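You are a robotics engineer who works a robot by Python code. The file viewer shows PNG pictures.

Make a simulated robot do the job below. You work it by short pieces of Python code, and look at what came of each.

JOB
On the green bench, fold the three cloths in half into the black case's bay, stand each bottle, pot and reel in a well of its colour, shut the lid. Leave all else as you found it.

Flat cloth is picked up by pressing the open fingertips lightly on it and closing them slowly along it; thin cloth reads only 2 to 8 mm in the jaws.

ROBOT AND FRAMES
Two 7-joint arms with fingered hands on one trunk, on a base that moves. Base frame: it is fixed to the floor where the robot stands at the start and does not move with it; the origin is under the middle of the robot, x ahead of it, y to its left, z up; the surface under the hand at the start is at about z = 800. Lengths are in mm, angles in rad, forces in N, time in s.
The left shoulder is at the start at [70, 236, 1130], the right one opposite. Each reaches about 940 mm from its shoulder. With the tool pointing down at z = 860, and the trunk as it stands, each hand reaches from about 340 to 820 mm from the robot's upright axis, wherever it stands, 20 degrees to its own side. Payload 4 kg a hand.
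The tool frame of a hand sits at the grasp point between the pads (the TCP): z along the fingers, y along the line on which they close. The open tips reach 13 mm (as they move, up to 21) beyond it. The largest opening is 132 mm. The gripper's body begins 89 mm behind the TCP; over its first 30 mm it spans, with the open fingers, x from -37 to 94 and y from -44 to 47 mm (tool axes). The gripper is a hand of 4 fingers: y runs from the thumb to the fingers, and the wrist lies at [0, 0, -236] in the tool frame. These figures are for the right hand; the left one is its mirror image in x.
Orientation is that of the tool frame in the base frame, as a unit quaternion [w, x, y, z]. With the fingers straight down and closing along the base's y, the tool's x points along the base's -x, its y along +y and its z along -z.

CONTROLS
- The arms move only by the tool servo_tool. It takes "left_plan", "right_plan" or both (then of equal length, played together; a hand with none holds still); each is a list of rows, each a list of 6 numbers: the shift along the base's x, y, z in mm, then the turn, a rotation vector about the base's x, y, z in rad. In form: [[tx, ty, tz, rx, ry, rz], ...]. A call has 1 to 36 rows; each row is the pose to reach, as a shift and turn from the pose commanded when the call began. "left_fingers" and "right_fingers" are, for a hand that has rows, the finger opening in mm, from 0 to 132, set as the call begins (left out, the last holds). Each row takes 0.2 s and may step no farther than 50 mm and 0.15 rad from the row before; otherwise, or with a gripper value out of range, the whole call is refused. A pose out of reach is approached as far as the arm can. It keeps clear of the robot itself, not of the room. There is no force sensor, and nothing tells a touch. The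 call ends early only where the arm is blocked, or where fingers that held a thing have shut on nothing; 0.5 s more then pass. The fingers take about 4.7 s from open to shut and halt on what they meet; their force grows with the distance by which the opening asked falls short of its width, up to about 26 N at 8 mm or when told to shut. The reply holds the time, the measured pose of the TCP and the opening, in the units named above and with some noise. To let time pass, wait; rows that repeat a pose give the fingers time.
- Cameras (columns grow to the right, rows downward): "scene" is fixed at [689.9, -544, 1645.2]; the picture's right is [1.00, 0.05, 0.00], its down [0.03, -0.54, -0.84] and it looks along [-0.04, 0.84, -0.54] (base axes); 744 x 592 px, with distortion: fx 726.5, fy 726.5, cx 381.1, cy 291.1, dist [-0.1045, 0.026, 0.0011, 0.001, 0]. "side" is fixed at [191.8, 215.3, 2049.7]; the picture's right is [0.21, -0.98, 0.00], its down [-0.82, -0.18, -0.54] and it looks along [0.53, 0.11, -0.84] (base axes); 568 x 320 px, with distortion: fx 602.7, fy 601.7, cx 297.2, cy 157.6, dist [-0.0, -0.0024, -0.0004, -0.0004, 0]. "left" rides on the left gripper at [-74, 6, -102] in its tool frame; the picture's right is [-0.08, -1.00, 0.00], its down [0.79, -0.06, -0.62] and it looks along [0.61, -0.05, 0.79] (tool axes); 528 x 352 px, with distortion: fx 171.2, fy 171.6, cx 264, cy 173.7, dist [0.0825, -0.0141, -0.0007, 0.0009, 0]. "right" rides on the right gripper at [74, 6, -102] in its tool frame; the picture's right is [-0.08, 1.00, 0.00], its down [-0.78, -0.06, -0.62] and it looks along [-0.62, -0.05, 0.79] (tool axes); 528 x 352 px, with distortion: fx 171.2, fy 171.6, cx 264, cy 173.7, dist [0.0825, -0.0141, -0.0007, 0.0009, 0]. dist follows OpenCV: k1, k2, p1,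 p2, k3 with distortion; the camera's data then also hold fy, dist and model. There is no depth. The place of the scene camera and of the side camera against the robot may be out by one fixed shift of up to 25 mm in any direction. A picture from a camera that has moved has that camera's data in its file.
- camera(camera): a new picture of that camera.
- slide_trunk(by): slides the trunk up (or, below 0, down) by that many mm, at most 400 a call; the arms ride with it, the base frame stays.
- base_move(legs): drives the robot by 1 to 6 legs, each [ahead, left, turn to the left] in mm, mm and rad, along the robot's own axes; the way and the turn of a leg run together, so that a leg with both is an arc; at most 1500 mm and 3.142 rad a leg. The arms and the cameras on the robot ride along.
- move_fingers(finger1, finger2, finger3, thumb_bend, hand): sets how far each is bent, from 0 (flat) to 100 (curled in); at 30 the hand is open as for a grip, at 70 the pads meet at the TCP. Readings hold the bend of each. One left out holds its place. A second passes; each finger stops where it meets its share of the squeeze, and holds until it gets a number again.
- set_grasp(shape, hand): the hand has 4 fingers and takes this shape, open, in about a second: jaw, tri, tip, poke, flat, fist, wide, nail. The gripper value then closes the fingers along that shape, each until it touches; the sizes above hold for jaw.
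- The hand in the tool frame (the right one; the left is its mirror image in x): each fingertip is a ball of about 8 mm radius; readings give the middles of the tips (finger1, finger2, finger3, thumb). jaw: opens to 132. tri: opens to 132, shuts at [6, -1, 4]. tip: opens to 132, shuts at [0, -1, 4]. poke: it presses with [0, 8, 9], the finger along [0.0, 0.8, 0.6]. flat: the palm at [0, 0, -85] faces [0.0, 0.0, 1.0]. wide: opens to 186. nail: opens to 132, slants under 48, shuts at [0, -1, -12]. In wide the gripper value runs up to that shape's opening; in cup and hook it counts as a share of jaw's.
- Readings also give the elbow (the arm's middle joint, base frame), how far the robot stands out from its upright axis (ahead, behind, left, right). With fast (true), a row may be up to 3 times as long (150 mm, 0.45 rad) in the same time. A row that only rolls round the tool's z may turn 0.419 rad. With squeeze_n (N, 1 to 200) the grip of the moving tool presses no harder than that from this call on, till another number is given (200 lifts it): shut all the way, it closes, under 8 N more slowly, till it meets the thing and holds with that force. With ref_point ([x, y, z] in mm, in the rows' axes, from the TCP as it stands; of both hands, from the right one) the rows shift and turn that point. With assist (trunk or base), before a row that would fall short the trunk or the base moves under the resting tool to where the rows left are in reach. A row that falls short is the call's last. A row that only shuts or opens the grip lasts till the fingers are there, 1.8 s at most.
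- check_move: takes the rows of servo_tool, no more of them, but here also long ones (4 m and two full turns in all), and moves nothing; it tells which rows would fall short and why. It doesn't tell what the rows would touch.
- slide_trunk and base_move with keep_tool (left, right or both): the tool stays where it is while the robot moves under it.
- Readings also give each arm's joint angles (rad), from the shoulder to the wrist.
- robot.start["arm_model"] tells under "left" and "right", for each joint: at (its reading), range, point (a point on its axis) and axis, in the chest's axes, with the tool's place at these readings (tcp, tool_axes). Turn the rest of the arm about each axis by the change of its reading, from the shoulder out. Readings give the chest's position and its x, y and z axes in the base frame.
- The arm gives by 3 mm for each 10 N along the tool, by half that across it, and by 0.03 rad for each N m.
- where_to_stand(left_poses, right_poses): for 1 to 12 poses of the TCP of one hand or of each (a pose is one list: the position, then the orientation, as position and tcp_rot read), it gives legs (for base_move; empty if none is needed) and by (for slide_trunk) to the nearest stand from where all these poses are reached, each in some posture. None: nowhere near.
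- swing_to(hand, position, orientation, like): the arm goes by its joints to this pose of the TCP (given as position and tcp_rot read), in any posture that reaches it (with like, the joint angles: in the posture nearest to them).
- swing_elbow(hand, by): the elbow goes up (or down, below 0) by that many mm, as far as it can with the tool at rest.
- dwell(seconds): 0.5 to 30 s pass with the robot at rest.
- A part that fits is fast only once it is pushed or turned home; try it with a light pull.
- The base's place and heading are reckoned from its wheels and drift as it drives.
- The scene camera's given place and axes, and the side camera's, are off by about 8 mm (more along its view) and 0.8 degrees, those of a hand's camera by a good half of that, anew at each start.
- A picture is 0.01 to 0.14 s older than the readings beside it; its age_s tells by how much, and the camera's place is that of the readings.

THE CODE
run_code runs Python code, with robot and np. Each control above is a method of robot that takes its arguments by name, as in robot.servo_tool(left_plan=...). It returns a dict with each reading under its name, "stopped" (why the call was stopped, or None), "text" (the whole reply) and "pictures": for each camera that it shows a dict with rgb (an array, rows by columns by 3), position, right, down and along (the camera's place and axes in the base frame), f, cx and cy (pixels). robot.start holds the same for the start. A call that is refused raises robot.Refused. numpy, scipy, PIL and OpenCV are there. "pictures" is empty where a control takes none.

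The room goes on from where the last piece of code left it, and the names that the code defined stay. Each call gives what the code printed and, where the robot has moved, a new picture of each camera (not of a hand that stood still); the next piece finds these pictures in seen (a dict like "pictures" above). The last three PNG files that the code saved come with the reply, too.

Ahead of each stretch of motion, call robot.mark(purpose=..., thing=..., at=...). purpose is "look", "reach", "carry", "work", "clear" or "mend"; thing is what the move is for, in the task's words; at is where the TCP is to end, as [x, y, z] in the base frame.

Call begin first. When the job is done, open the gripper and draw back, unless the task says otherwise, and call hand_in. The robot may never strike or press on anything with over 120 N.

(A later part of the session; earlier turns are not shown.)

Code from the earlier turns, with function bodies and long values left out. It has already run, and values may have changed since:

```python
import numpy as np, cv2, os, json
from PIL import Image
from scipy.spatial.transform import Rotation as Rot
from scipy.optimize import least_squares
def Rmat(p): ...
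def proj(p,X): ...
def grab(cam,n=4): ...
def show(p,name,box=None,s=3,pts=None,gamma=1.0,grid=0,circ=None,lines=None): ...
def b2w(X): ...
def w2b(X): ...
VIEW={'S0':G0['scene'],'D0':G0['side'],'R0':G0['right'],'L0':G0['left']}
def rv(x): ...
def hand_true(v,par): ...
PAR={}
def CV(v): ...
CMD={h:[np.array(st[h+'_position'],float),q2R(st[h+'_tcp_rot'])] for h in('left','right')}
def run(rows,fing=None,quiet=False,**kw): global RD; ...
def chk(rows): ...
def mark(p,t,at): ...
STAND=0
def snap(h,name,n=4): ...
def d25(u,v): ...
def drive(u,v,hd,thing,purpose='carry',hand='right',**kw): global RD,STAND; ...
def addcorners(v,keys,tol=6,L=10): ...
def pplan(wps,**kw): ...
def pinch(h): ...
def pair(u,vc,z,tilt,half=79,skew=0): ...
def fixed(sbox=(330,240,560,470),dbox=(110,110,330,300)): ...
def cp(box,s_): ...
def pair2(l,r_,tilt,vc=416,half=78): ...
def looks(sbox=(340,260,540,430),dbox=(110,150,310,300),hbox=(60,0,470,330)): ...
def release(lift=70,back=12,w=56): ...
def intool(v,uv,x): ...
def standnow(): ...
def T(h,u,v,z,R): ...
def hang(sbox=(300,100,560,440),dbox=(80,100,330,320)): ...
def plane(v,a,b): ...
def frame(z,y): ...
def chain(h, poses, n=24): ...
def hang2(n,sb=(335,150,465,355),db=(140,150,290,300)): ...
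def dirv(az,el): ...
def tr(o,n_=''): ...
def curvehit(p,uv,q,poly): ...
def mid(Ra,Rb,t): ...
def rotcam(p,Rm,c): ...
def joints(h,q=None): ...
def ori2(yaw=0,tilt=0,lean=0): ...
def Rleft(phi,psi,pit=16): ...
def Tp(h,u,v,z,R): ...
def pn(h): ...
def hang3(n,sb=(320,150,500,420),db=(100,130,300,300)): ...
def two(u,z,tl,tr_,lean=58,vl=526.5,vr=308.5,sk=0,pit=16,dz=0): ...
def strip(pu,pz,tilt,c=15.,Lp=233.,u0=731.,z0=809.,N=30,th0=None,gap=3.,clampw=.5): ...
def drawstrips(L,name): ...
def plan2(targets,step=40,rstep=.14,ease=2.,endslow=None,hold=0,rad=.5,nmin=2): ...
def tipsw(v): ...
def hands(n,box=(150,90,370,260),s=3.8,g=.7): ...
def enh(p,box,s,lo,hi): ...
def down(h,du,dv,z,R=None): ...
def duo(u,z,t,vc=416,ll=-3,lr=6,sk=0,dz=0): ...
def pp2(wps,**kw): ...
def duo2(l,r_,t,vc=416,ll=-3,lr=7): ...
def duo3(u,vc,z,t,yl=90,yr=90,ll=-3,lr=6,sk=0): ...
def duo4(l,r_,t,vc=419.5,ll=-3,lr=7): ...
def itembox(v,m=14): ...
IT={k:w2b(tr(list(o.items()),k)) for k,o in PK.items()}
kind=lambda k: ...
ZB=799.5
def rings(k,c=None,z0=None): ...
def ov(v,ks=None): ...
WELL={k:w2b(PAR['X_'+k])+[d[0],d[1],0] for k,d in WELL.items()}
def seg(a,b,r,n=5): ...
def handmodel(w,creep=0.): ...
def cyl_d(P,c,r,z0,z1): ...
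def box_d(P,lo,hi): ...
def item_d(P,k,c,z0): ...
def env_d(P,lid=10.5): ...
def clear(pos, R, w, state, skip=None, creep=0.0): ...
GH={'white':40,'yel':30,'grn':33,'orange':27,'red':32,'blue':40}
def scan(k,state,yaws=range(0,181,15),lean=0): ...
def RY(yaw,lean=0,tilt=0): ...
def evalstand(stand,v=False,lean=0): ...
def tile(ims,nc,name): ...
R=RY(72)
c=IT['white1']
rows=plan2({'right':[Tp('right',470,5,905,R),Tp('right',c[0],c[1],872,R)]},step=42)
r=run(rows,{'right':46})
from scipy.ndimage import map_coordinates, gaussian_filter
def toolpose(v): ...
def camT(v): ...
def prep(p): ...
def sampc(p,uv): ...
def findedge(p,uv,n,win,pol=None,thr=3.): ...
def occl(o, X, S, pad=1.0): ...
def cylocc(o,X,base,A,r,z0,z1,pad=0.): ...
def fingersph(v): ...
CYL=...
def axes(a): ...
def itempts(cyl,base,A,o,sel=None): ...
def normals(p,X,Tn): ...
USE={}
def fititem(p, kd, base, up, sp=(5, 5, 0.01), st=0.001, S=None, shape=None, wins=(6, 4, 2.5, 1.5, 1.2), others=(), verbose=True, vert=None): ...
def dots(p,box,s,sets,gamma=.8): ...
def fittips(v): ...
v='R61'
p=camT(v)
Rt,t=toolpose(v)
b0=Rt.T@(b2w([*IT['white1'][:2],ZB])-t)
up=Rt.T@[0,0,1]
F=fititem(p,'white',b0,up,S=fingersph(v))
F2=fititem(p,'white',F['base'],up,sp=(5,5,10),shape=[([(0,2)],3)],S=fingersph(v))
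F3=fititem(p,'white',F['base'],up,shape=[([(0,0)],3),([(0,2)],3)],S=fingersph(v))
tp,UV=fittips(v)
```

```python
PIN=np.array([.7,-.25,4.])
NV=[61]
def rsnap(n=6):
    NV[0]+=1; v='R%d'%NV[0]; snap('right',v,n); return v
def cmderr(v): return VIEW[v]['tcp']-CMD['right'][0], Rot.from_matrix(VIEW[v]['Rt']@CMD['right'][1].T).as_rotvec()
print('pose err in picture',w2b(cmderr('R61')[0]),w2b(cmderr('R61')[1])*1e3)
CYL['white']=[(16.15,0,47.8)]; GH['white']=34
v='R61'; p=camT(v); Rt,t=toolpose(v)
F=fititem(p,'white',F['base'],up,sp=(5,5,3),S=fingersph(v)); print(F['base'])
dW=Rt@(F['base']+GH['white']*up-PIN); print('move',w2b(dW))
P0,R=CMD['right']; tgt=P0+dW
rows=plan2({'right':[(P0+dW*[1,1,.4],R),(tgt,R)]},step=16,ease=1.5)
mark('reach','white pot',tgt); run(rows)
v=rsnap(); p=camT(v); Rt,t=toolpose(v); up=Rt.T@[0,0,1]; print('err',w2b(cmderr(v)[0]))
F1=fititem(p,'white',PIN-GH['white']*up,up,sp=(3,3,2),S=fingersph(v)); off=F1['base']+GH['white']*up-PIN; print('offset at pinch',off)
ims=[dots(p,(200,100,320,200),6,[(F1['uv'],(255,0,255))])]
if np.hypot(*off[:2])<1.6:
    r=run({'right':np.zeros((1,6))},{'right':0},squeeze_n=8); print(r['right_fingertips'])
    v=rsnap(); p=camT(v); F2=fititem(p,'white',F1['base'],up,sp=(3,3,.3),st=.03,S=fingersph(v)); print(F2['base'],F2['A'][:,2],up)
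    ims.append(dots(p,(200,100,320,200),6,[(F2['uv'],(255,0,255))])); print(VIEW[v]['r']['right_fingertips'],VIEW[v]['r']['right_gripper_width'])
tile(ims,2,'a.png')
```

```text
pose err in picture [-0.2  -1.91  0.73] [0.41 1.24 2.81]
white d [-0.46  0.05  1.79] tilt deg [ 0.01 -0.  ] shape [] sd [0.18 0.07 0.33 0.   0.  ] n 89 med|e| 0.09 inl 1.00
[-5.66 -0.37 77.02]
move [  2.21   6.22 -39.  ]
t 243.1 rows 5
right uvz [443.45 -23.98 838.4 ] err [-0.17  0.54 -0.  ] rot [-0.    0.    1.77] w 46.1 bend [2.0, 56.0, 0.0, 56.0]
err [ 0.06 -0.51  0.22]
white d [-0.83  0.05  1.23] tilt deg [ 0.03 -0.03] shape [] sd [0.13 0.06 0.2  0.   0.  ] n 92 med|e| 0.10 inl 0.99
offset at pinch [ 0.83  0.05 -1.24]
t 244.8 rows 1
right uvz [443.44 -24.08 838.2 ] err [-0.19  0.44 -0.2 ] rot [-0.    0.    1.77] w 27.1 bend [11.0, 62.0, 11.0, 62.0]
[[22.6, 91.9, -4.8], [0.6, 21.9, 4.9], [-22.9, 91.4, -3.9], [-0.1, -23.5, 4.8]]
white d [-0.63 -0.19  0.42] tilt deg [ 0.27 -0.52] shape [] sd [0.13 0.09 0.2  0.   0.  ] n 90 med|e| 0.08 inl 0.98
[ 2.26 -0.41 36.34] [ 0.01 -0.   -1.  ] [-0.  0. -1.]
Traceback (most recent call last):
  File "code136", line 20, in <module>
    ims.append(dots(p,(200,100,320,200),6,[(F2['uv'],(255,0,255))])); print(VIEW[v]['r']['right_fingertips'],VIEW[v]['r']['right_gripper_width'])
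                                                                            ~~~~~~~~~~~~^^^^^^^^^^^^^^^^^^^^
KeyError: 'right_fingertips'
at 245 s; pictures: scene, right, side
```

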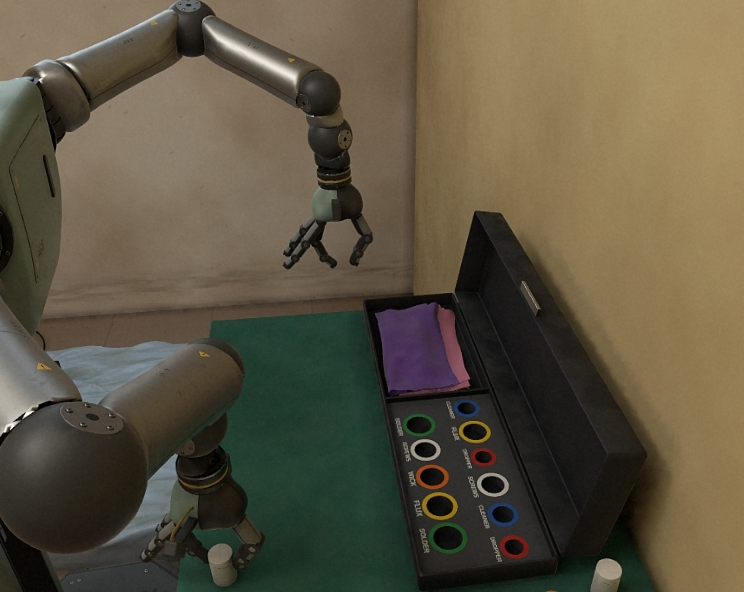

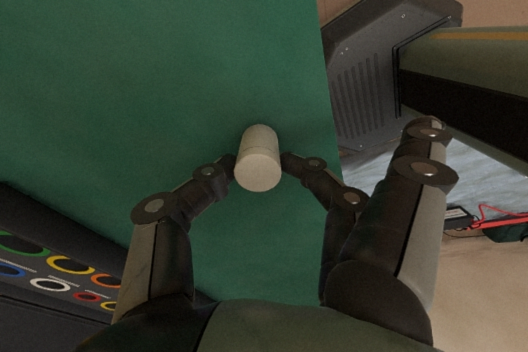

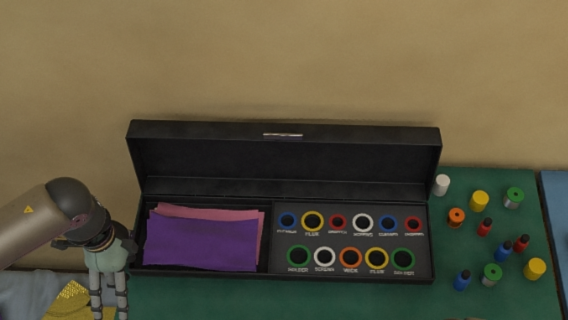

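```python
HELD=F2; vg=v
P0,R=CMD['right']
tg=Tp('right',560,-50,895,R)
rows=plan2({'right':[(P0+[0,0,32],R),tg]},step=35)
mark('carry','white pot',tg[0]); r=run(rows); print(r['right_fingertips'])
v=rsnap(); p=camT(v); F3=fititem(p,'white',F2['base'],F2['A'][:,2],sp=(3,3,.3),st=.03,S=fingersph(v)); print(F3['base'],F3['A'][:,2])
ims=[dots(camT(vg),(200,100,320,200),6,[(F2['uv'],(255,0,255))]),dots(p,(200,100,320,200),6,[(F3['uv'],(255,0,255))])]; tile(ims,2,'a.png')
if r['right_gripper_width']>20 and np.linalg.norm(F3['base']-F2['base'])<4:
    r=drive(135,80,24,'white pot'); print(r['right_joint angles'],r['right_fingertips'],standnow())
```

```text
t 246.6 rows 7
right uvz [556.89 -51.57 900.4 ] err [-0.01  0.21  0.  ] rot [-1.04  1.71  1.77] w 27.6 bend [26.0, 62.0, 19.0, 62.0]
[[22.3, 77.8, 4.1], [0.6, 21.9, 4.9], [-23.2, 83.5, 2.3], [0.0, -22.9, 3.0]]
white d [-0.04 -0.01  0.05] tilt deg [-0.62  0.04] shape [] sd [0.12 0.09 0.17 0.   0.  ] n 89 med|e| 0.10 inl 0.99
[ 2.3  -0.42 36.29] [ 0.01  0.01 -1.  ]
None t 248.5 base [130.66  77.     0.  ] 23.58777744050925
left uvz [551.05 534.68 950.  ] err [0. 0. 0.] rot [0. 0. 0.] w 21.6 bend [1.0, 63.0, 3.0, 64.0]
right uvz [640.81 -49.61 900.3 ] err [0. 0. 0.] rot [0. 0. 0.] w 27.6 bend [26.0, 62.0, 19.0, 62.0]
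[1.801, 1.107, -2.058, 2.145, -1.279, -0.068, -0.152] [[22.3, 77.8, 4.1], [0.6, 21.9, 4.9], [-23.2, 83.5, 2.3], [0.0, -22.9, 3.0]] (np.float64(130.66042199052941), np.float64(76.99684490455941), np.float64(23.58777744050925), 142.29999999999995)
at 249 s; pictures: scene, right, left, side, a.png
```

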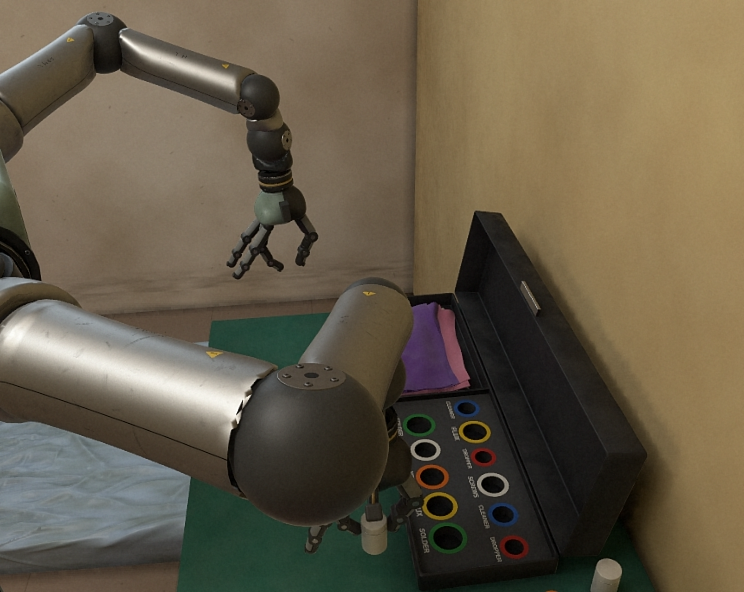

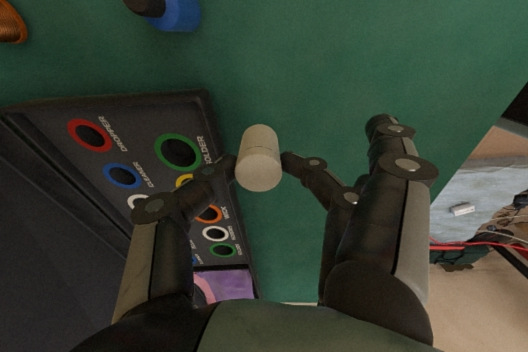

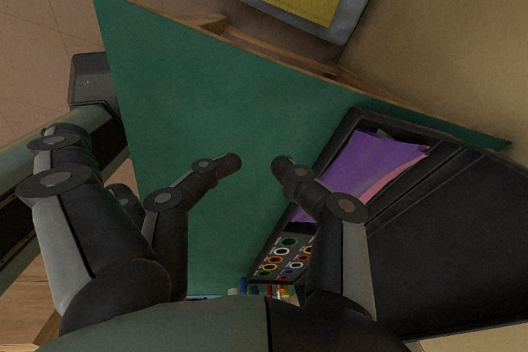

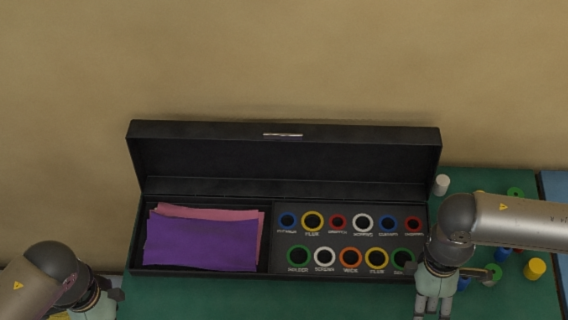

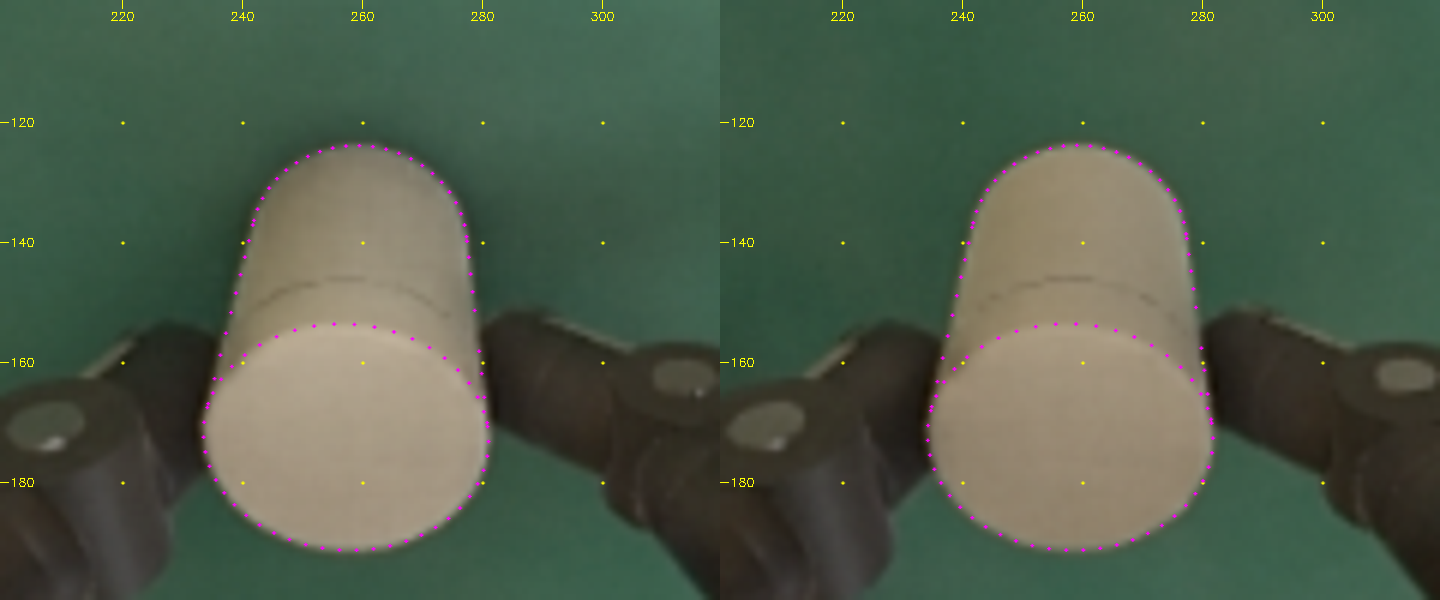

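```python
WK={'blueA':'blue','yelB':'yel','redA':'red','whB':'white','blueB':'blue','redB':'red','grA':'grn','whA':'white','or':'orange','yelA':'yel','grB':'grn'}
RI={'blue':14,'yel':18,'red':12,'white':16,'grn':19,'orange':17}
FILLED={}
def ringpts(k,dr,n=60):
    a=np.linspace(0,2*np.pi,n,endpoint=False); r=RI[WK[k]]+dr; N=b2w(np.c_[np.cos(a),np.sin(a),0*a]); return b2w(WELL[k])+r*N,np.cross([0,0,1],N),N
DRO=[7.3,1.2]
def fitcase(v,x0=None,held=None,wins=(5,3,2,1.2,1.),ks=None,sr=(4,4,12),verbose=True,free=False,p=None):
    p=p or CV(v); prep(p); o=p['position']; hand=p['cam']=='right'; ks=ks or list(WELL)
    Rt,t=toolpose(v) if hand else (np.eye(3),b2w([785,80,822])); piv=np.r_[t[:2],822.]
    S=None
    if hand: S=np.r_[fingersph(v),[[0,0,-128,45]]]; S[:,:3]=t+S[:,:3]@Rt.T
    x=np.zeros(8) if x0 is None else np.r_[x0[:6],0,0]; sig=np.r_[10,10,5,sr,.5,.7] if free else np.r_[10,10,5,sr,.1,.1]
    tf=lambda X,x:(X-piv)@rv(x[3:6]*1e-3).T+piv+x[:3]
    for win in wins:
        L=[]
        for k in ks:
            for j in(0,1):
                if j==1 and (k in FILLED or win>2.5): continue
                X,Tn,N=ringpts(k,DRO[j]+x[6+j]); Xw=tf(X,x); cc=(Xw-o)@Rmat(p).T
                if (cc[:,2]<20).any() or (np.hypot(cc[:,0],cc[:,1])>1.7*cc[:,2]).all(): continue
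                vis=np.hypot(cc[:,0],cc[:,1])<1.7*cc[:,2]
                if S is not None: vis&=~occl(o,Xw,S,3)
                if held is not None:
                    for r_,z0,z1 in held['cyl']: vis&=~cylocc(o,Xw,t+Rt@held['base'],Rt@held['A'],r_,z0,z1,2)
                for w_,z in FILLED.items():
                    if np.linalg.norm(WELL[w_]-WELL[k])<130:
                        for r_,z0,z1 in CYL[WK[w_]]:
                            if z+z1>823: vis&=~cylocc(o,Xw,tf(b2w([*WELL[w_][:2],z]),x),np.eye(3),r_,z0,z1,2)
                uv,n=normals(p,Xw,Tn); n*=np.sign(((proj(p,Xw+.2*N)-uv)*n).sum(1))[:,None]
                H,W=p['rgb'].shape[:2]; vis&=(uv[:,0]>5)&(uv[:,0]<W-6)&(uv[:,1]>5)&(uv[:,1]<H-6)
                if vis.sum()<6: continue
                pol=np.array(RCOL[WK[k]],float)-[62,60,58]; pol=np.tile(pol/np.linalg.norm(pol)*(-1 if j==0 else 1),(len(uv),1))
                d,ok,g=findedge(p,uv,n,win,pol,5); ok&=vis
                if ok.sum()>3: L.append((k,j,X[ok],N[ok],(uv+n*d[:,None])[ok],n[ok],x[6+j]))
        X=np.concatenate([l[2]-l[3]*l[6] for l in L]); N=np.concatenate([l[3] for l in L]); E=np.concatenate([l[4] for l in L]); n=np.concatenate([l[5] for l in L]); J=np.concatenate([[l[1]]*len(l[2]) for l in L])
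        res=lambda x:np.r_[((proj(p,tf(X+N*x[6+J][:,None],x))-E)*n).sum(1)/.35,x/sig]
        f=least_squares(res,x,loss='cauchy',f_scale=max(1,win/2)); x=f.x
    e=f.fun[:len(E)]*.35; sd=np.sqrt(np.diag(np.linalg.pinv(f.jac.T@f.jac))); i=0; per={}
    for k in ks:
        m=np.concatenate([[l[0]==k]*len(l[2]) for l in L])
        if m.sum()>15:
            g=least_squares(lambda d:np.r_[((proj(p,tf(X[m]+N[m]*x[6+J[m]][:,None],x)+b2w([d[0],d[1],0]))-E[m])*n[m]).sum(1)/.35,d/1.5],[0,0],loss='cauchy'); per[k]=(g.x,int(m.sum()))
    if verbose:
        print('case shift',w2b(x[:3]),'rot',w2b(x[3:6]),'dr',x[6:],'sd',sd[:6],'n',len(E),'med|e| %.2f'%np.median(abs(e)))
        print('  ',{k:(np.round(d,1).tolist(),m) for k,(d,m) in per.items()})
    return dict(x=x,tf=lambda X:tf(X,x),uv=proj(p,tf(X+N*x[6+J][:,None],x)),per=per,E=E)
RCOL={'blue':(30,75,150),'yel':(185,155,25),'red':(150,30,25),'white':(190,185,180),'grn':(35,120,55),'orange':(190,85,20)}
v=rsnap(); C=fitcase(v,held=F3,wins=(9,6,4,2,1.2,1),free=True)
Image.fromarray(dots(CV(v),(50,90,290,280),6,[(C['uv'],(255,0,255))])).save('a.png')
for cam,nm in(('scene','S61'),):
    C2=fitcase('S60',free=True)
```

```text
case shift [ 2.39 -2.25  1.37] rot [4.08 0.62 1.01] dr [-0.18 -0.66] sd [0.11 0.08 0.21 0.67 0.85 0.5 ] n 748 med|e| 0.08
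   {'blueA': ([0.1, 0.0], 33), 'whB': ([-0.1, -0.1], 48), 'blueB': ([-0.1, 0.1], 120), 'redB': ([0.0, 0.0], 120), 'grA': ([0.1, -0.1], 120), 'whA': ([0.0, 0.0], 120), 'or': ([0.1, 0.1], 53), 'grB': ([-0.0, -0.1], 120)}
case shift [ 0.13  0.37 -0.39] rot [ 0.51 -0.16  0.15] dr [-0.23 -0.6 ] sd [0.05 0.38 0.41 0.63 0.74 0.31] n 1320 med|e| 0.07
   {'blueA': ([-0.0, 0.1], 120), 'yelB': ([0.0, -0.1], 120), 'redA': ([0.0, -0.0], 120), 'whB': ([-0.1, -0.0], 120), 'blueB': ([-0.0, 0.1], 120), 'redB': ([0.0, -0.1], 120), 'grA': ([-0.0, -0.1], 120), 'whA': ([0.1, 0.1], 120), 'or': ([-0.0, 0.0], 120), 'yelA': ([0.0, 0.1], 120), 'grB': ([-0.0, -0.0], 120)}
at 249 s; pictures: a.png
```

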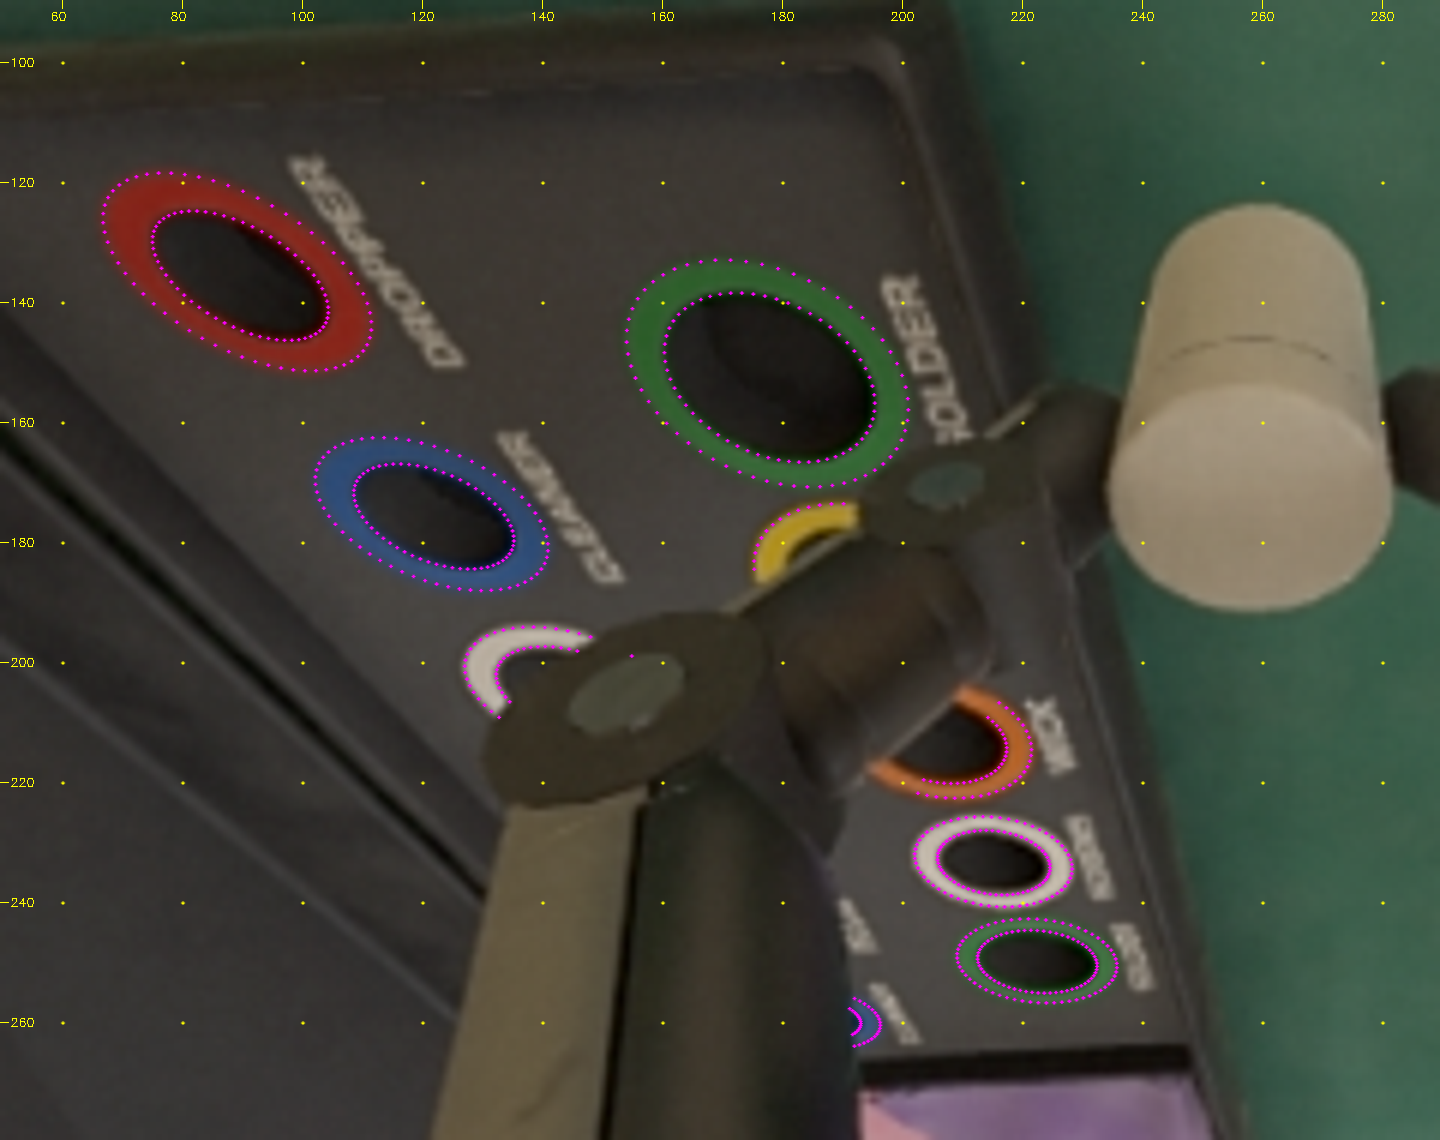

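```python
DRO=[7.1,.55]
def fsnap(cam,n=10):
    nm=cam[0].upper().replace('S','S' if cam=='scene' else 'D')+'%d'%NV[0]; p=grab(cam,n); p['stand']=STAND; VIEW[nm]=p; return nm
def incase(v,C,Xt):   # tool-frame point -> bench frame, through the ring fit of the same picture
    Rt,t=toolpose(v); X=t+Rt@Xt; piv=np.r_[t[:2],822.]; return w2b(rv(C['x'][3:6]*1e-3).T@(X-piv-C['x'][:3])+piv)
def caseCam(v,C):   # camera in the frame in which WELL holds
    p=CV(v); q=dict(p); piv=np.r_[toolpose(v)[1][:2],822.] if p['cam']=='right' else np.r_[b2w([785,80,822])[:2],822.]; Rr=rv(C['x'][3:6]*1e-3)
    q['position']=Rr.T@(p['position']-piv-C['x'][:3])+piv; q['right'],q['down'],q['along']=Rmat(p)@Rr; return q
C=fitcase(v,C['x'],held=F3,wins=(1.2,1)); F4=fititem(camT(v),'white',F3['base'],F3['A'][:,2],sp=(3,3,3),st=.03,S=fingersph(v),wins=(2,1.2,1))
B=incase(v,C,F4['base']); print('hand cam',F4['base'],B)
s=fsnap('scene',16); Cs=fitcase(s,ks=['blueA','yelB','redA','whB','blueB','redB','grB','whA','grA'],wins=(1.5,1,1)); ps=caseCam(s,Cs); pr=caseCam(v,C)
USE['white']={(0,'bot'),(0,'side')}
Fs=fititem(ps,'white',b2w(B),[0,0,1],sp=(3,3,.01),st=.005,wins=(2,1.2,1)); USE.pop('white')
print('scene',w2b(Fs['base']))
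d1=w2b(Fs['base']-ps['position']); d2=B-w2b(pr['position']); print(d1/d1[2],d2/d2[2])
uv=proj(ps,Fs['base']); Image.fromarray(dots(ps,(uv[0]-40,uv[1]-55,uv[0]+40,uv[1]+25),10,[(Fs['uv'],(255,0,255))])).save('a.png')
```

```text
case shift [ 2.39 -2.25  1.37] rot [4.08 0.61 1.01] dr [ 0.02 -0.01] sd [0.11 0.08 0.21 0.67 0.84 0.5 ] n 748 med|e| 0.09
   {'blueA': ([0.1, 0.0], 33), 'whB': ([-0.1, -0.1], 48), 'blueB': ([-0.1, 0.1], 120), 'redB': ([0.0, 0.0], 120), 'grA': ([0.1, -0.1], 120), 'whA': ([0.0, 0.0], 120), 'or': ([0.1, 0.1], 53), 'grB': ([-0.0, -0.1], 120)}
white d [-0.03 -0.01 -0.02] tilt deg [0.   0.18] shape [] sd [0.13 0.09 0.21 0.   0.  ] n 90 med|e| 0.11 inl 0.98
hand cam [ 2.33 -0.43 36.32] [640.75 -48.38 862.83]
case shift [ 0.19  0.55 -0.6 ] rot [ 0.84 -0.51  0.3 ] dr [-0.04  0.04] sd [0.06 0.45 0.48 0.73 0.85 0.34] n 1080 med|e| 0.07
   {'blueA': ([-0.0, 0.1], 120), 'yelB': ([0.0, -0.1], 120), 'redA': ([0.0, -0.0], 120), 'whB': ([-0.0, -0.0], 120), 'blueB': ([-0.0, 0.1], 120), 'redB': ([0.0, -0.1], 120), 'grB': ([-0.0, 0.0], 120), 'whA': ([0.1, 0.1], 120), 'grA': ([-0.0, -0.1], 120)}
white d [ 0.18  0.12 -0.  ] tilt deg [ 0.02 -0.06] shape [] sd [0.12 0.19 0.01 0.01 0.  ] n 44 med|e| 0.11 inl 1.00
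scene [640.95 -48.29 862.83]
[-0.07 -0.79  1.  ] [-0.08 -0.51  1.  ]
at 249 s; pictures: a.png
```

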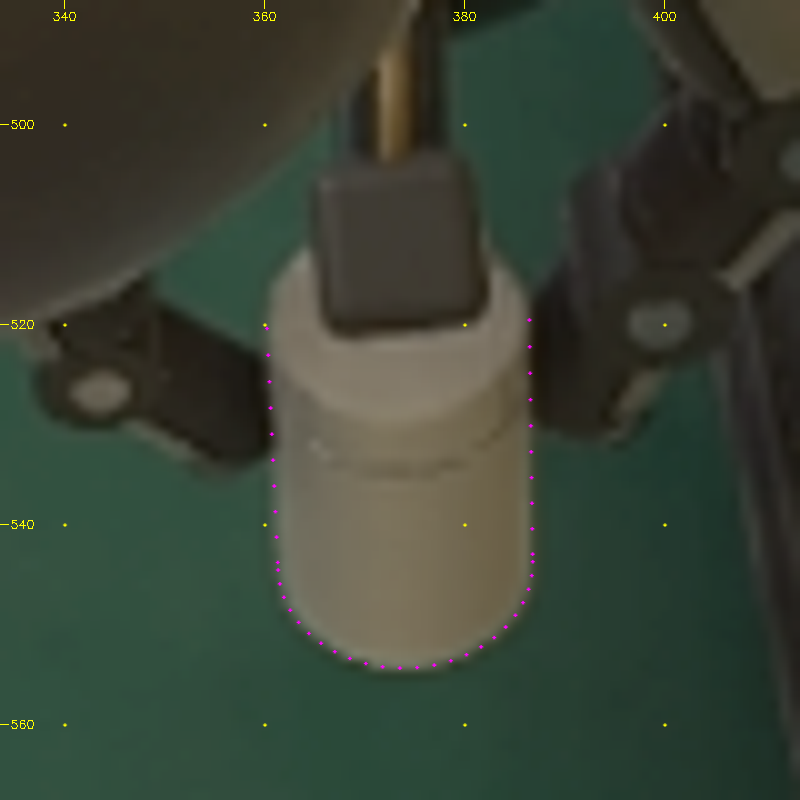

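```python
ELOG=[]
def logE(v,C):
    E=b2w(incase(v,C,np.zeros(3)))-CMD['right'][0]; ELOG.append((w2b(CMD['right'][0]),w2b(E),w2b(C['x'][3:6]),v)); return E
E=logE(v,C); print('E',w2b(E))
HELD=F4
def tbase(uvz,R,held,E): return (b2w(uvz)-R@held['base']-E,R)
R=RY(90); W=WELL['whB']
print(clear(w2b(tbase([W[0],W[1],803],R,HELD,0)[0]),R,44,{},creep=1))
rows=plan2({'right':[tbase([W[0]-25,W[1]-15,866],R,HELD,E),tbase([W[0],W[1],832],R,HELD,E)]},step=36,endslow=2.5)
mark('carry','white pot',tbase([W[0],W[1],805],R,HELD,E)[0]); r=run(rows); print(r['right_joint angles'],r['chest position'])
def measure(wl,kd,held,x0=None,n=6,sz=.4,wins=(5,3,2,1.2,1),pic=True,fit=True):
    v=rsnap(n); C=fitcase(v,x0,held=held,wins=wins); E=logE(v,C)
    F=fititem(camT(v),kd,held['base'],held['A'][:,2],sp=(.7,.7,sz),st=.01,S=fingersph(v),wins=(2,1.2,1)) if fit else held
    B=incase(v,C,F['base']); B0=incase(v,C,held['base']); ax=incase(v,C,F['base']+F['A'][:,2])-B; W=WELL[wl]+np.r_[C['per'][wl][0]*.5 if wl in C['per'] else [0,0],0]
    print(v,'E',w2b(E),'bottom - well',B-W,'(as gripped',B0-W,') lean deg',np.degrees(ax[:2]))
    im=dots(CV(v),(205,90,315,200),7,[(C['uv'],(0,255,255)),(F['uv'],(255,0,255))]) if pic else None
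    return dict(v=v,C=C,F=F,B=B,B0=B0,W=W,E=E,ax=ax,im=im)
M=measure('whB','white',HELD,C['x'])
s=fsnap('scene',4); ps=CV(s); uv=proj(ps,b2w(W)); tile([M['im'],show(ps,None,(uv[0]-50,uv[1]-70,uv[0]+50,uv[1]+40),7)],2,'a.png')
```

```text
E [-0.52  3.66 -1.16]
{'foam': 3.8169716503199425, 'rim': 6.2337810432342184, 'lid': 10.029572908923878, 'wall': 109.66206076710068, 'bench': 26.316971650319942}
t 250.8 rows 9
right uvz [825.1   66.54 869.7 ] err [-0.97  1.07  0.22] rot [ 2.82 -0.23 -3.78] w 27.6 bend [26.0, 62.0, 19.0, 62.0]
[1.667, 0.56, -2.065, 1.218, -1.173, 0.223, -0.469] [122.4, 100.7, 1268.1]
case shift [ 1.27 -2.49  2.3 ] rot [0.16 2.77 0.06] dr [-0.04  0.14] sd [0.03 0.03 0.1  0.54 1.33 0.32] n 678 med|e| 0.13
   {'blueA': ([0.3, 0.2], 120), 'yelB': ([0.3, -0.1], 120), 'whB': ([0.0, -0.0], 61), 'blueB': ([-0.0, 0.2], 120), 'grA': ([0.1, -0.1], 30), 'or': ([0.0, -0.1], 76), 'yelA': ([-0.1, -0.1], 107), 'grB': ([-0.0, -0.0], 44)}
white d [-0.1  -0.04 -0.05] tilt deg [-0.17  0.23] shape [] sd [0.13 0.1  0.19 0.   0.  ] n 91 med|e| 0.12 inl 0.93
R66 E [-0.25  4.65 -1.83] bottom - well [0.39 1.07 9.16] (as gripped [0.35 1.17 9.21] ) lean deg [-0.7  -0.15]
at 251 s; pictures: scene, right, side, a.png
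```

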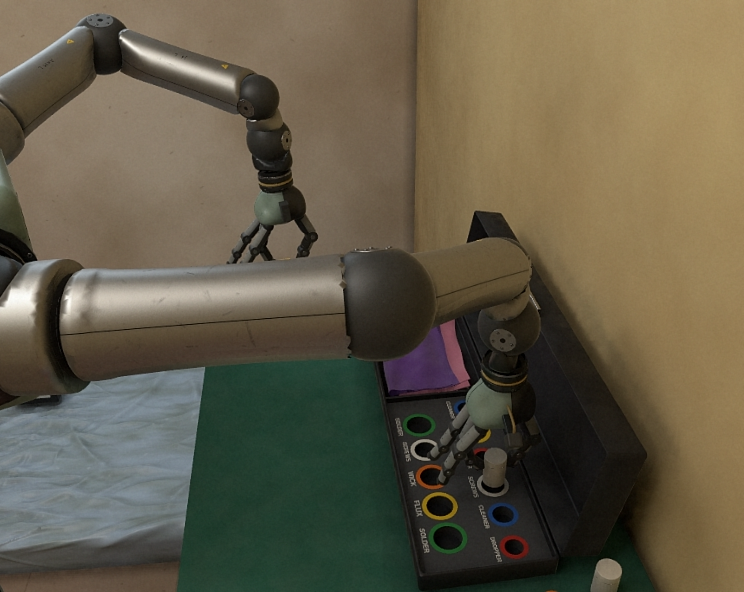

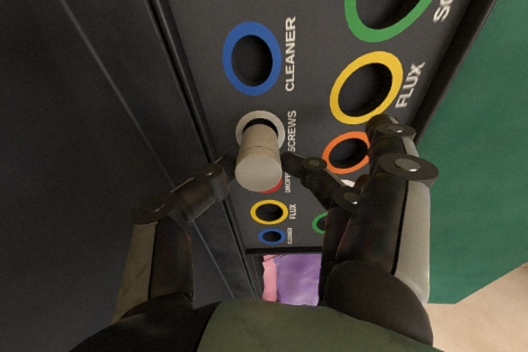

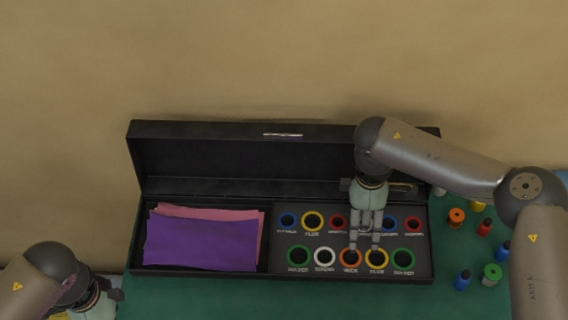

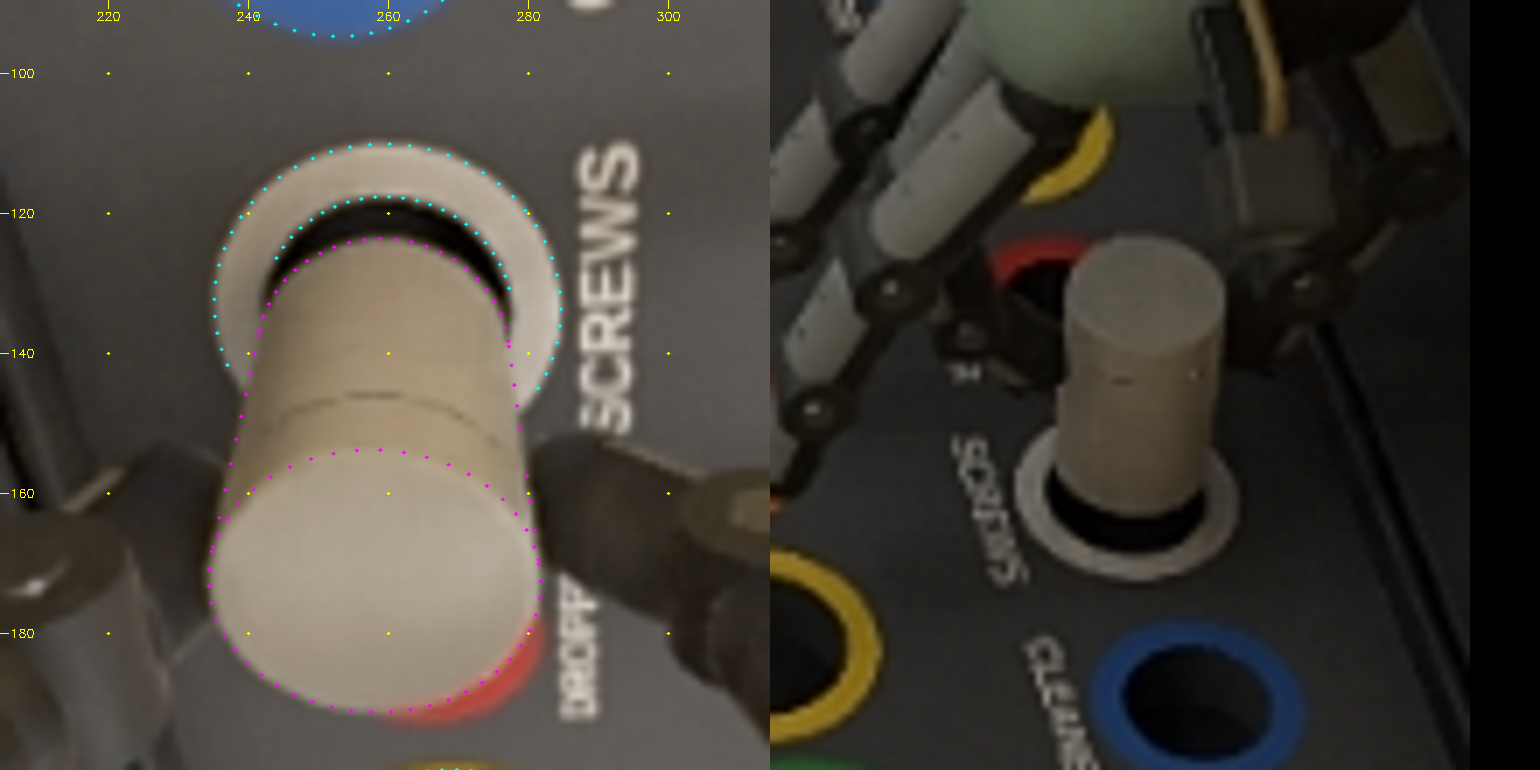

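```python
def circ3(c,r,z): a=np.linspace(0,2*np.pi,60); return b2w(np.c_[c[0]+r*np.cos(a),c[1]+r*np.sin(a),0*a+z])
pr=caseCam(M['v'],M['C']); 
a=show(pr,None,(215,15,415,135),6,gamma=.45); b=show(pr,None,(215,15,415,135),6,gamma=.45,lines=[proj(pr,circ3(WELL[k],RI[WK[k]]+.6,804)) for k in('blueB','yelA')])
tile([a,b],1,'b.png')
print('told err in picture',w2b(cmderr(M['v'])[0]))
def nudge(d,n=2,hold=0,**kw):
    d=b2w(d); t=np.linspace(0,1,n+1)[1:]; s=np.sin(t*np.pi/2)[:,None]; rows=np.c_[d*np.c_[np.minimum(1,s*1.4),np.minimum(1,s*1.4),s],np.zeros((n,3))]
    if hold: rows=np.r_[rows,np.repeat(rows[-1:],hold,0)]
    return run({'right':rows},**kw)
d=M['W']-M['B']; nudge([d[0],d[1],d[2]+1.8])
M=measure('whB','white',HELD,M['C']['x'],wins=(2,1.2,1)); print('told err in picture',w2b(cmderr(M['v'])[0])); tile([M['im']],1,'a.png')
```

```text
told err in picture [-0.66  0.07  0.32]
t 251.4 rows 2
right uvz [825.46  65.67 861.7 ] err [-0.22  1.26 -0.42] rot [ 2.82 -0.23 -3.78] w 27.6 bend [26.0, 62.0, 19.0, 62.0]
case shift [ 1.37 -2.23  1.85] rot [-0.12  4.43  0.15] dr [-0.05  0.16] sd [0.03 0.03 0.09 0.52 1.42 0.32] n 646 med|e| 0.14
   {'blueA': ([0.2, 0.2], 120), 'yelB': ([0.3, -0.1], 120), 'redA': ([0.2, -0.1], 35), 'whB': ([-0.0, -0.1], 36), 'blueB': ([-0.0, 0.2], 120), 'grA': ([-0.0, -0.1], 28), 'or': ([0.1, -0.1], 45), 'yelA': ([-0.1, -0.1], 98), 'grB': ([-0.0, -0.0], 44)}
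white d [ 0.32 -0.04 -0.16] tilt deg [-0.16 -0.21] shape [] sd [0.16 0.12 0.2  0.   0.  ] n 88 med|e| 0.14 inl 0.91
R67 E [ 0.17  4.16 -1.89] bottom - well [ 0.55 -0.04  1.63] (as gripped [ 0.51 -0.36  1.79] ) lean deg [-0.83 -0.62]
told err in picture [-0.1  -0.16 -0.19]
at 251 s; pictures: scene, right, side, b.png, a.png
```

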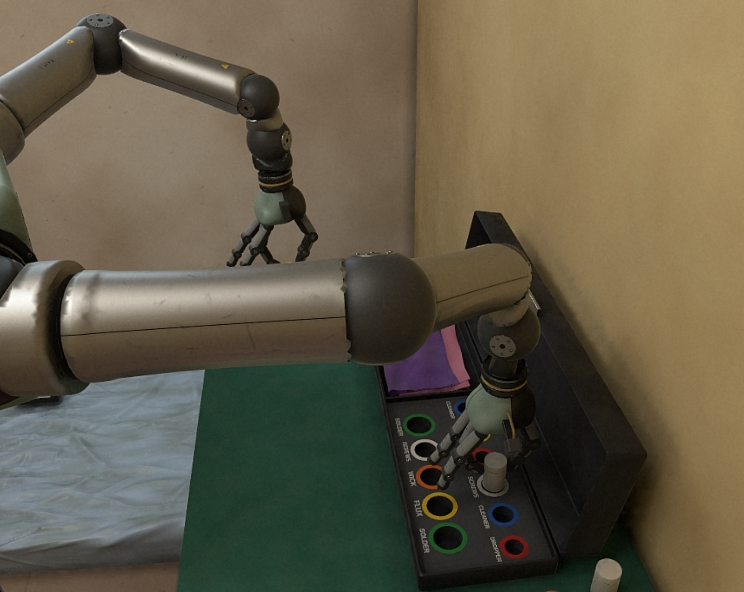

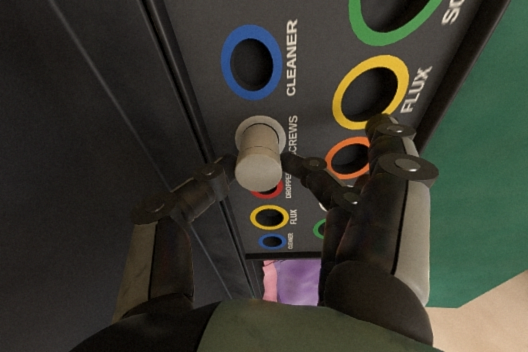

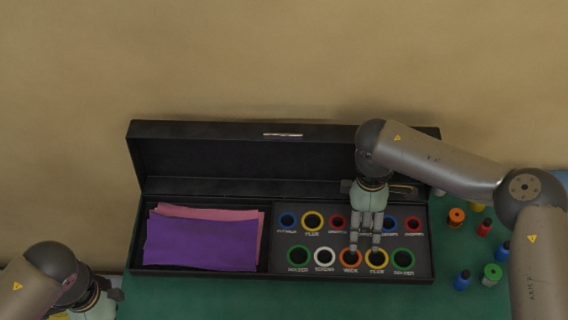

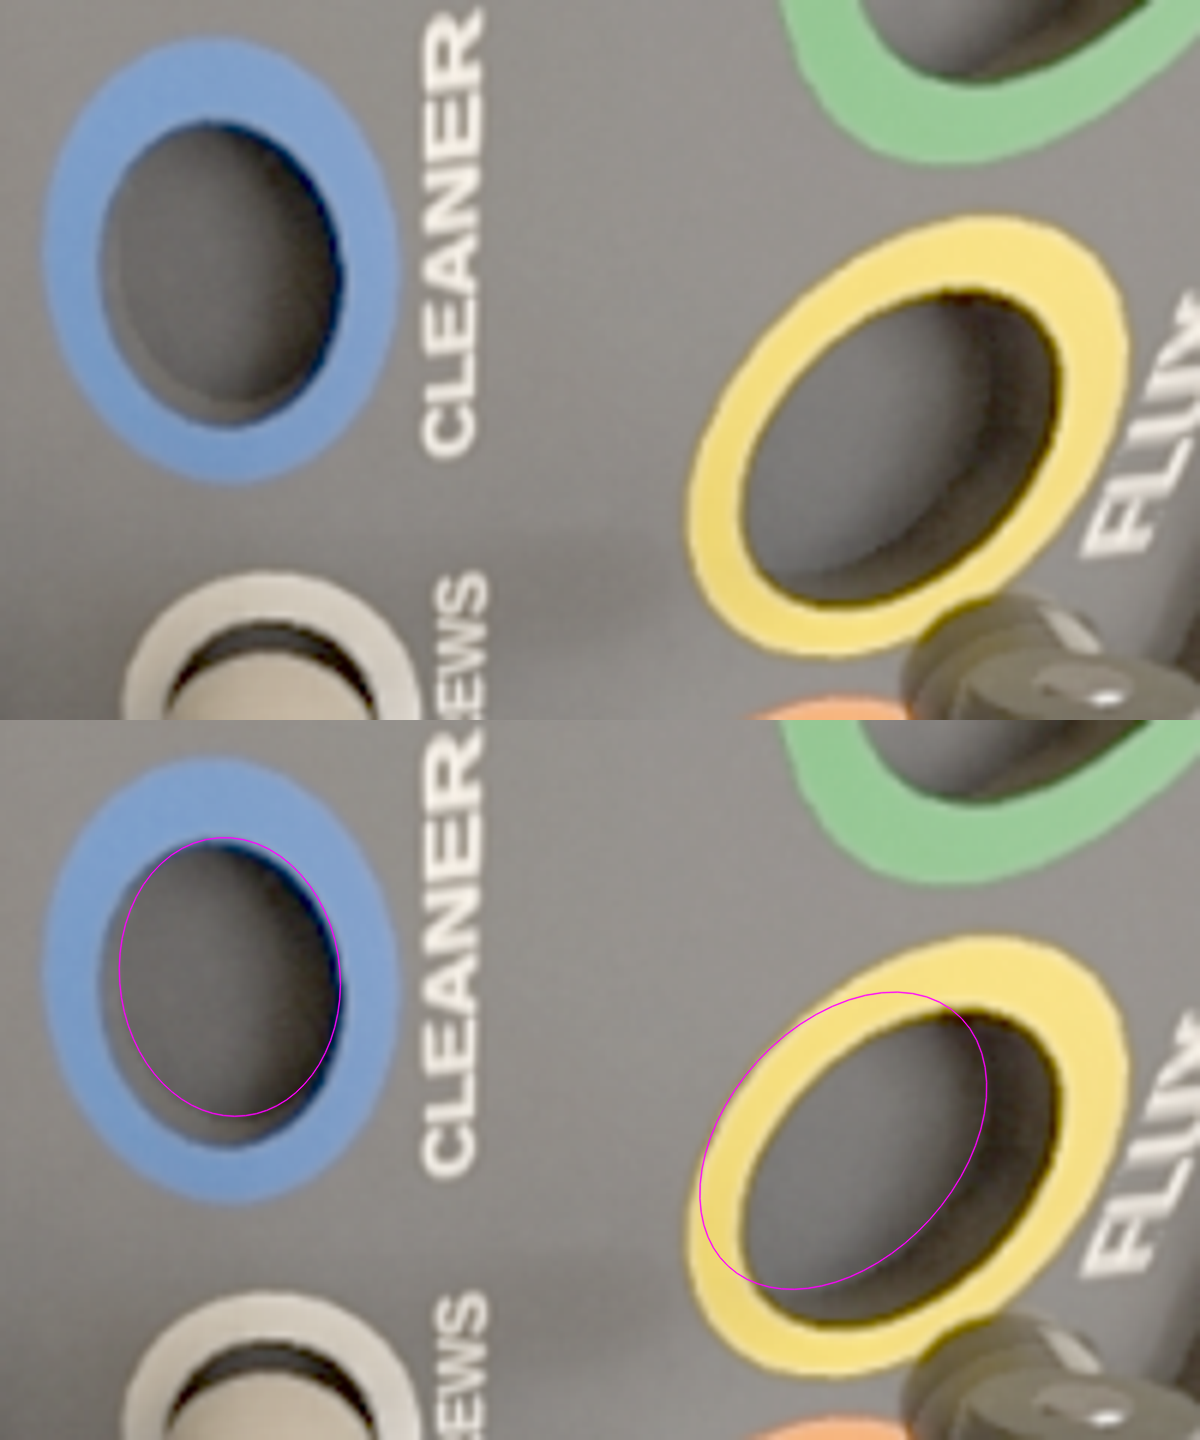

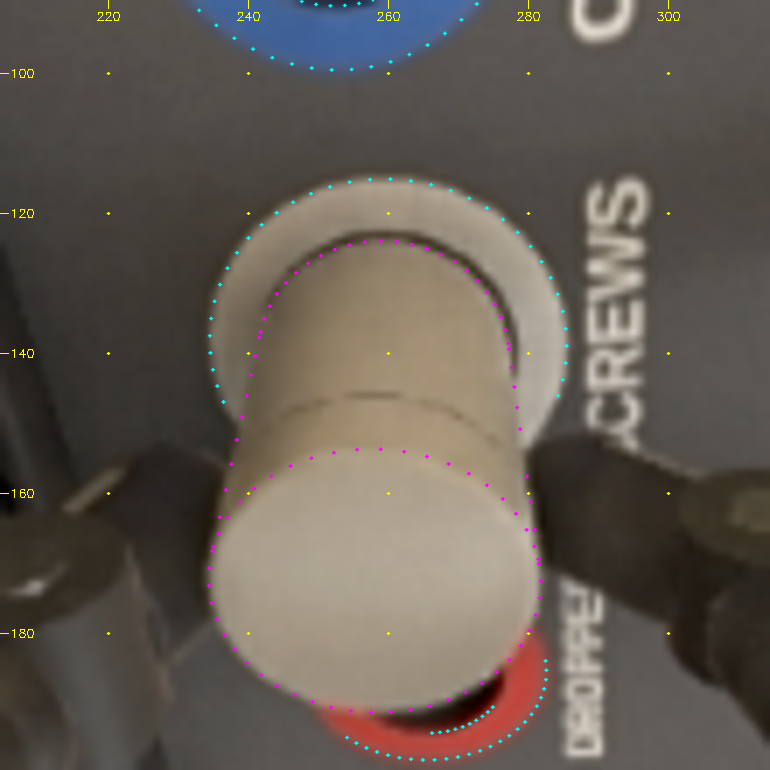

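```python
d=M['W']-M['B0']
rows=np.array([np.r_[b2w([d[0],d[1],z]),0,0,0] for z in(-.8,-3,-6.5)]); run({'right':rows})
M=measure('whB','white',HELD,M['C']['x'],wins=(2,1.2,1)); print('told err in picture',w2b(cmderr(M['v'])[0])); tile([M['im']],1,'a.png')
```

```text
t 253.1 rows 3
right uvz [824.26  65.76 856.1 ] err [-0.91  1.    0.48] rot [ 2.82 -0.23 -3.78] w 27.6 bend [26.0, 62.0, 19.0, 62.0]
case shift [ 1.66 -2.49  1.95] rot [0.52 5.79 0.04] dr [-0.04  0.15] sd [0.03 0.03 0.09 0.5  1.41 0.32] n 655 med|e| 0.14
   {'blueA': ([0.2, 0.3], 120), 'yelB': ([0.3, -0.1], 120), 'redA': ([0.2, -0.2], 54), 'whB': ([-0.0, -0.0], 36), 'blueB': ([-0.0, 0.2], 120), 'grA': ([0.0, -0.2], 27), 'or': ([0.1, -0.1], 37), 'yelA': ([-0.1, -0.1], 97), 'grB': ([-0.0, -0.1], 44)}
white d [ 1.2  -0.51 -0.56] tilt deg [-0.7  -0.86] shape [] sd [0.21 0.14 0.23 0.   0.  ] n 89 med|e| 0.18 inl 0.90
R68 E [-0.69  4.28 -1.47] bottom - well [-0.31  1.3  -4.84] (as gripped [-0.83  0.1  -4.29] ) lean deg [-1.46 -1.26]
told err in picture [-0.65 -0.31  0.33]
at 253 s; pictures: scene, right, side, a.png
```

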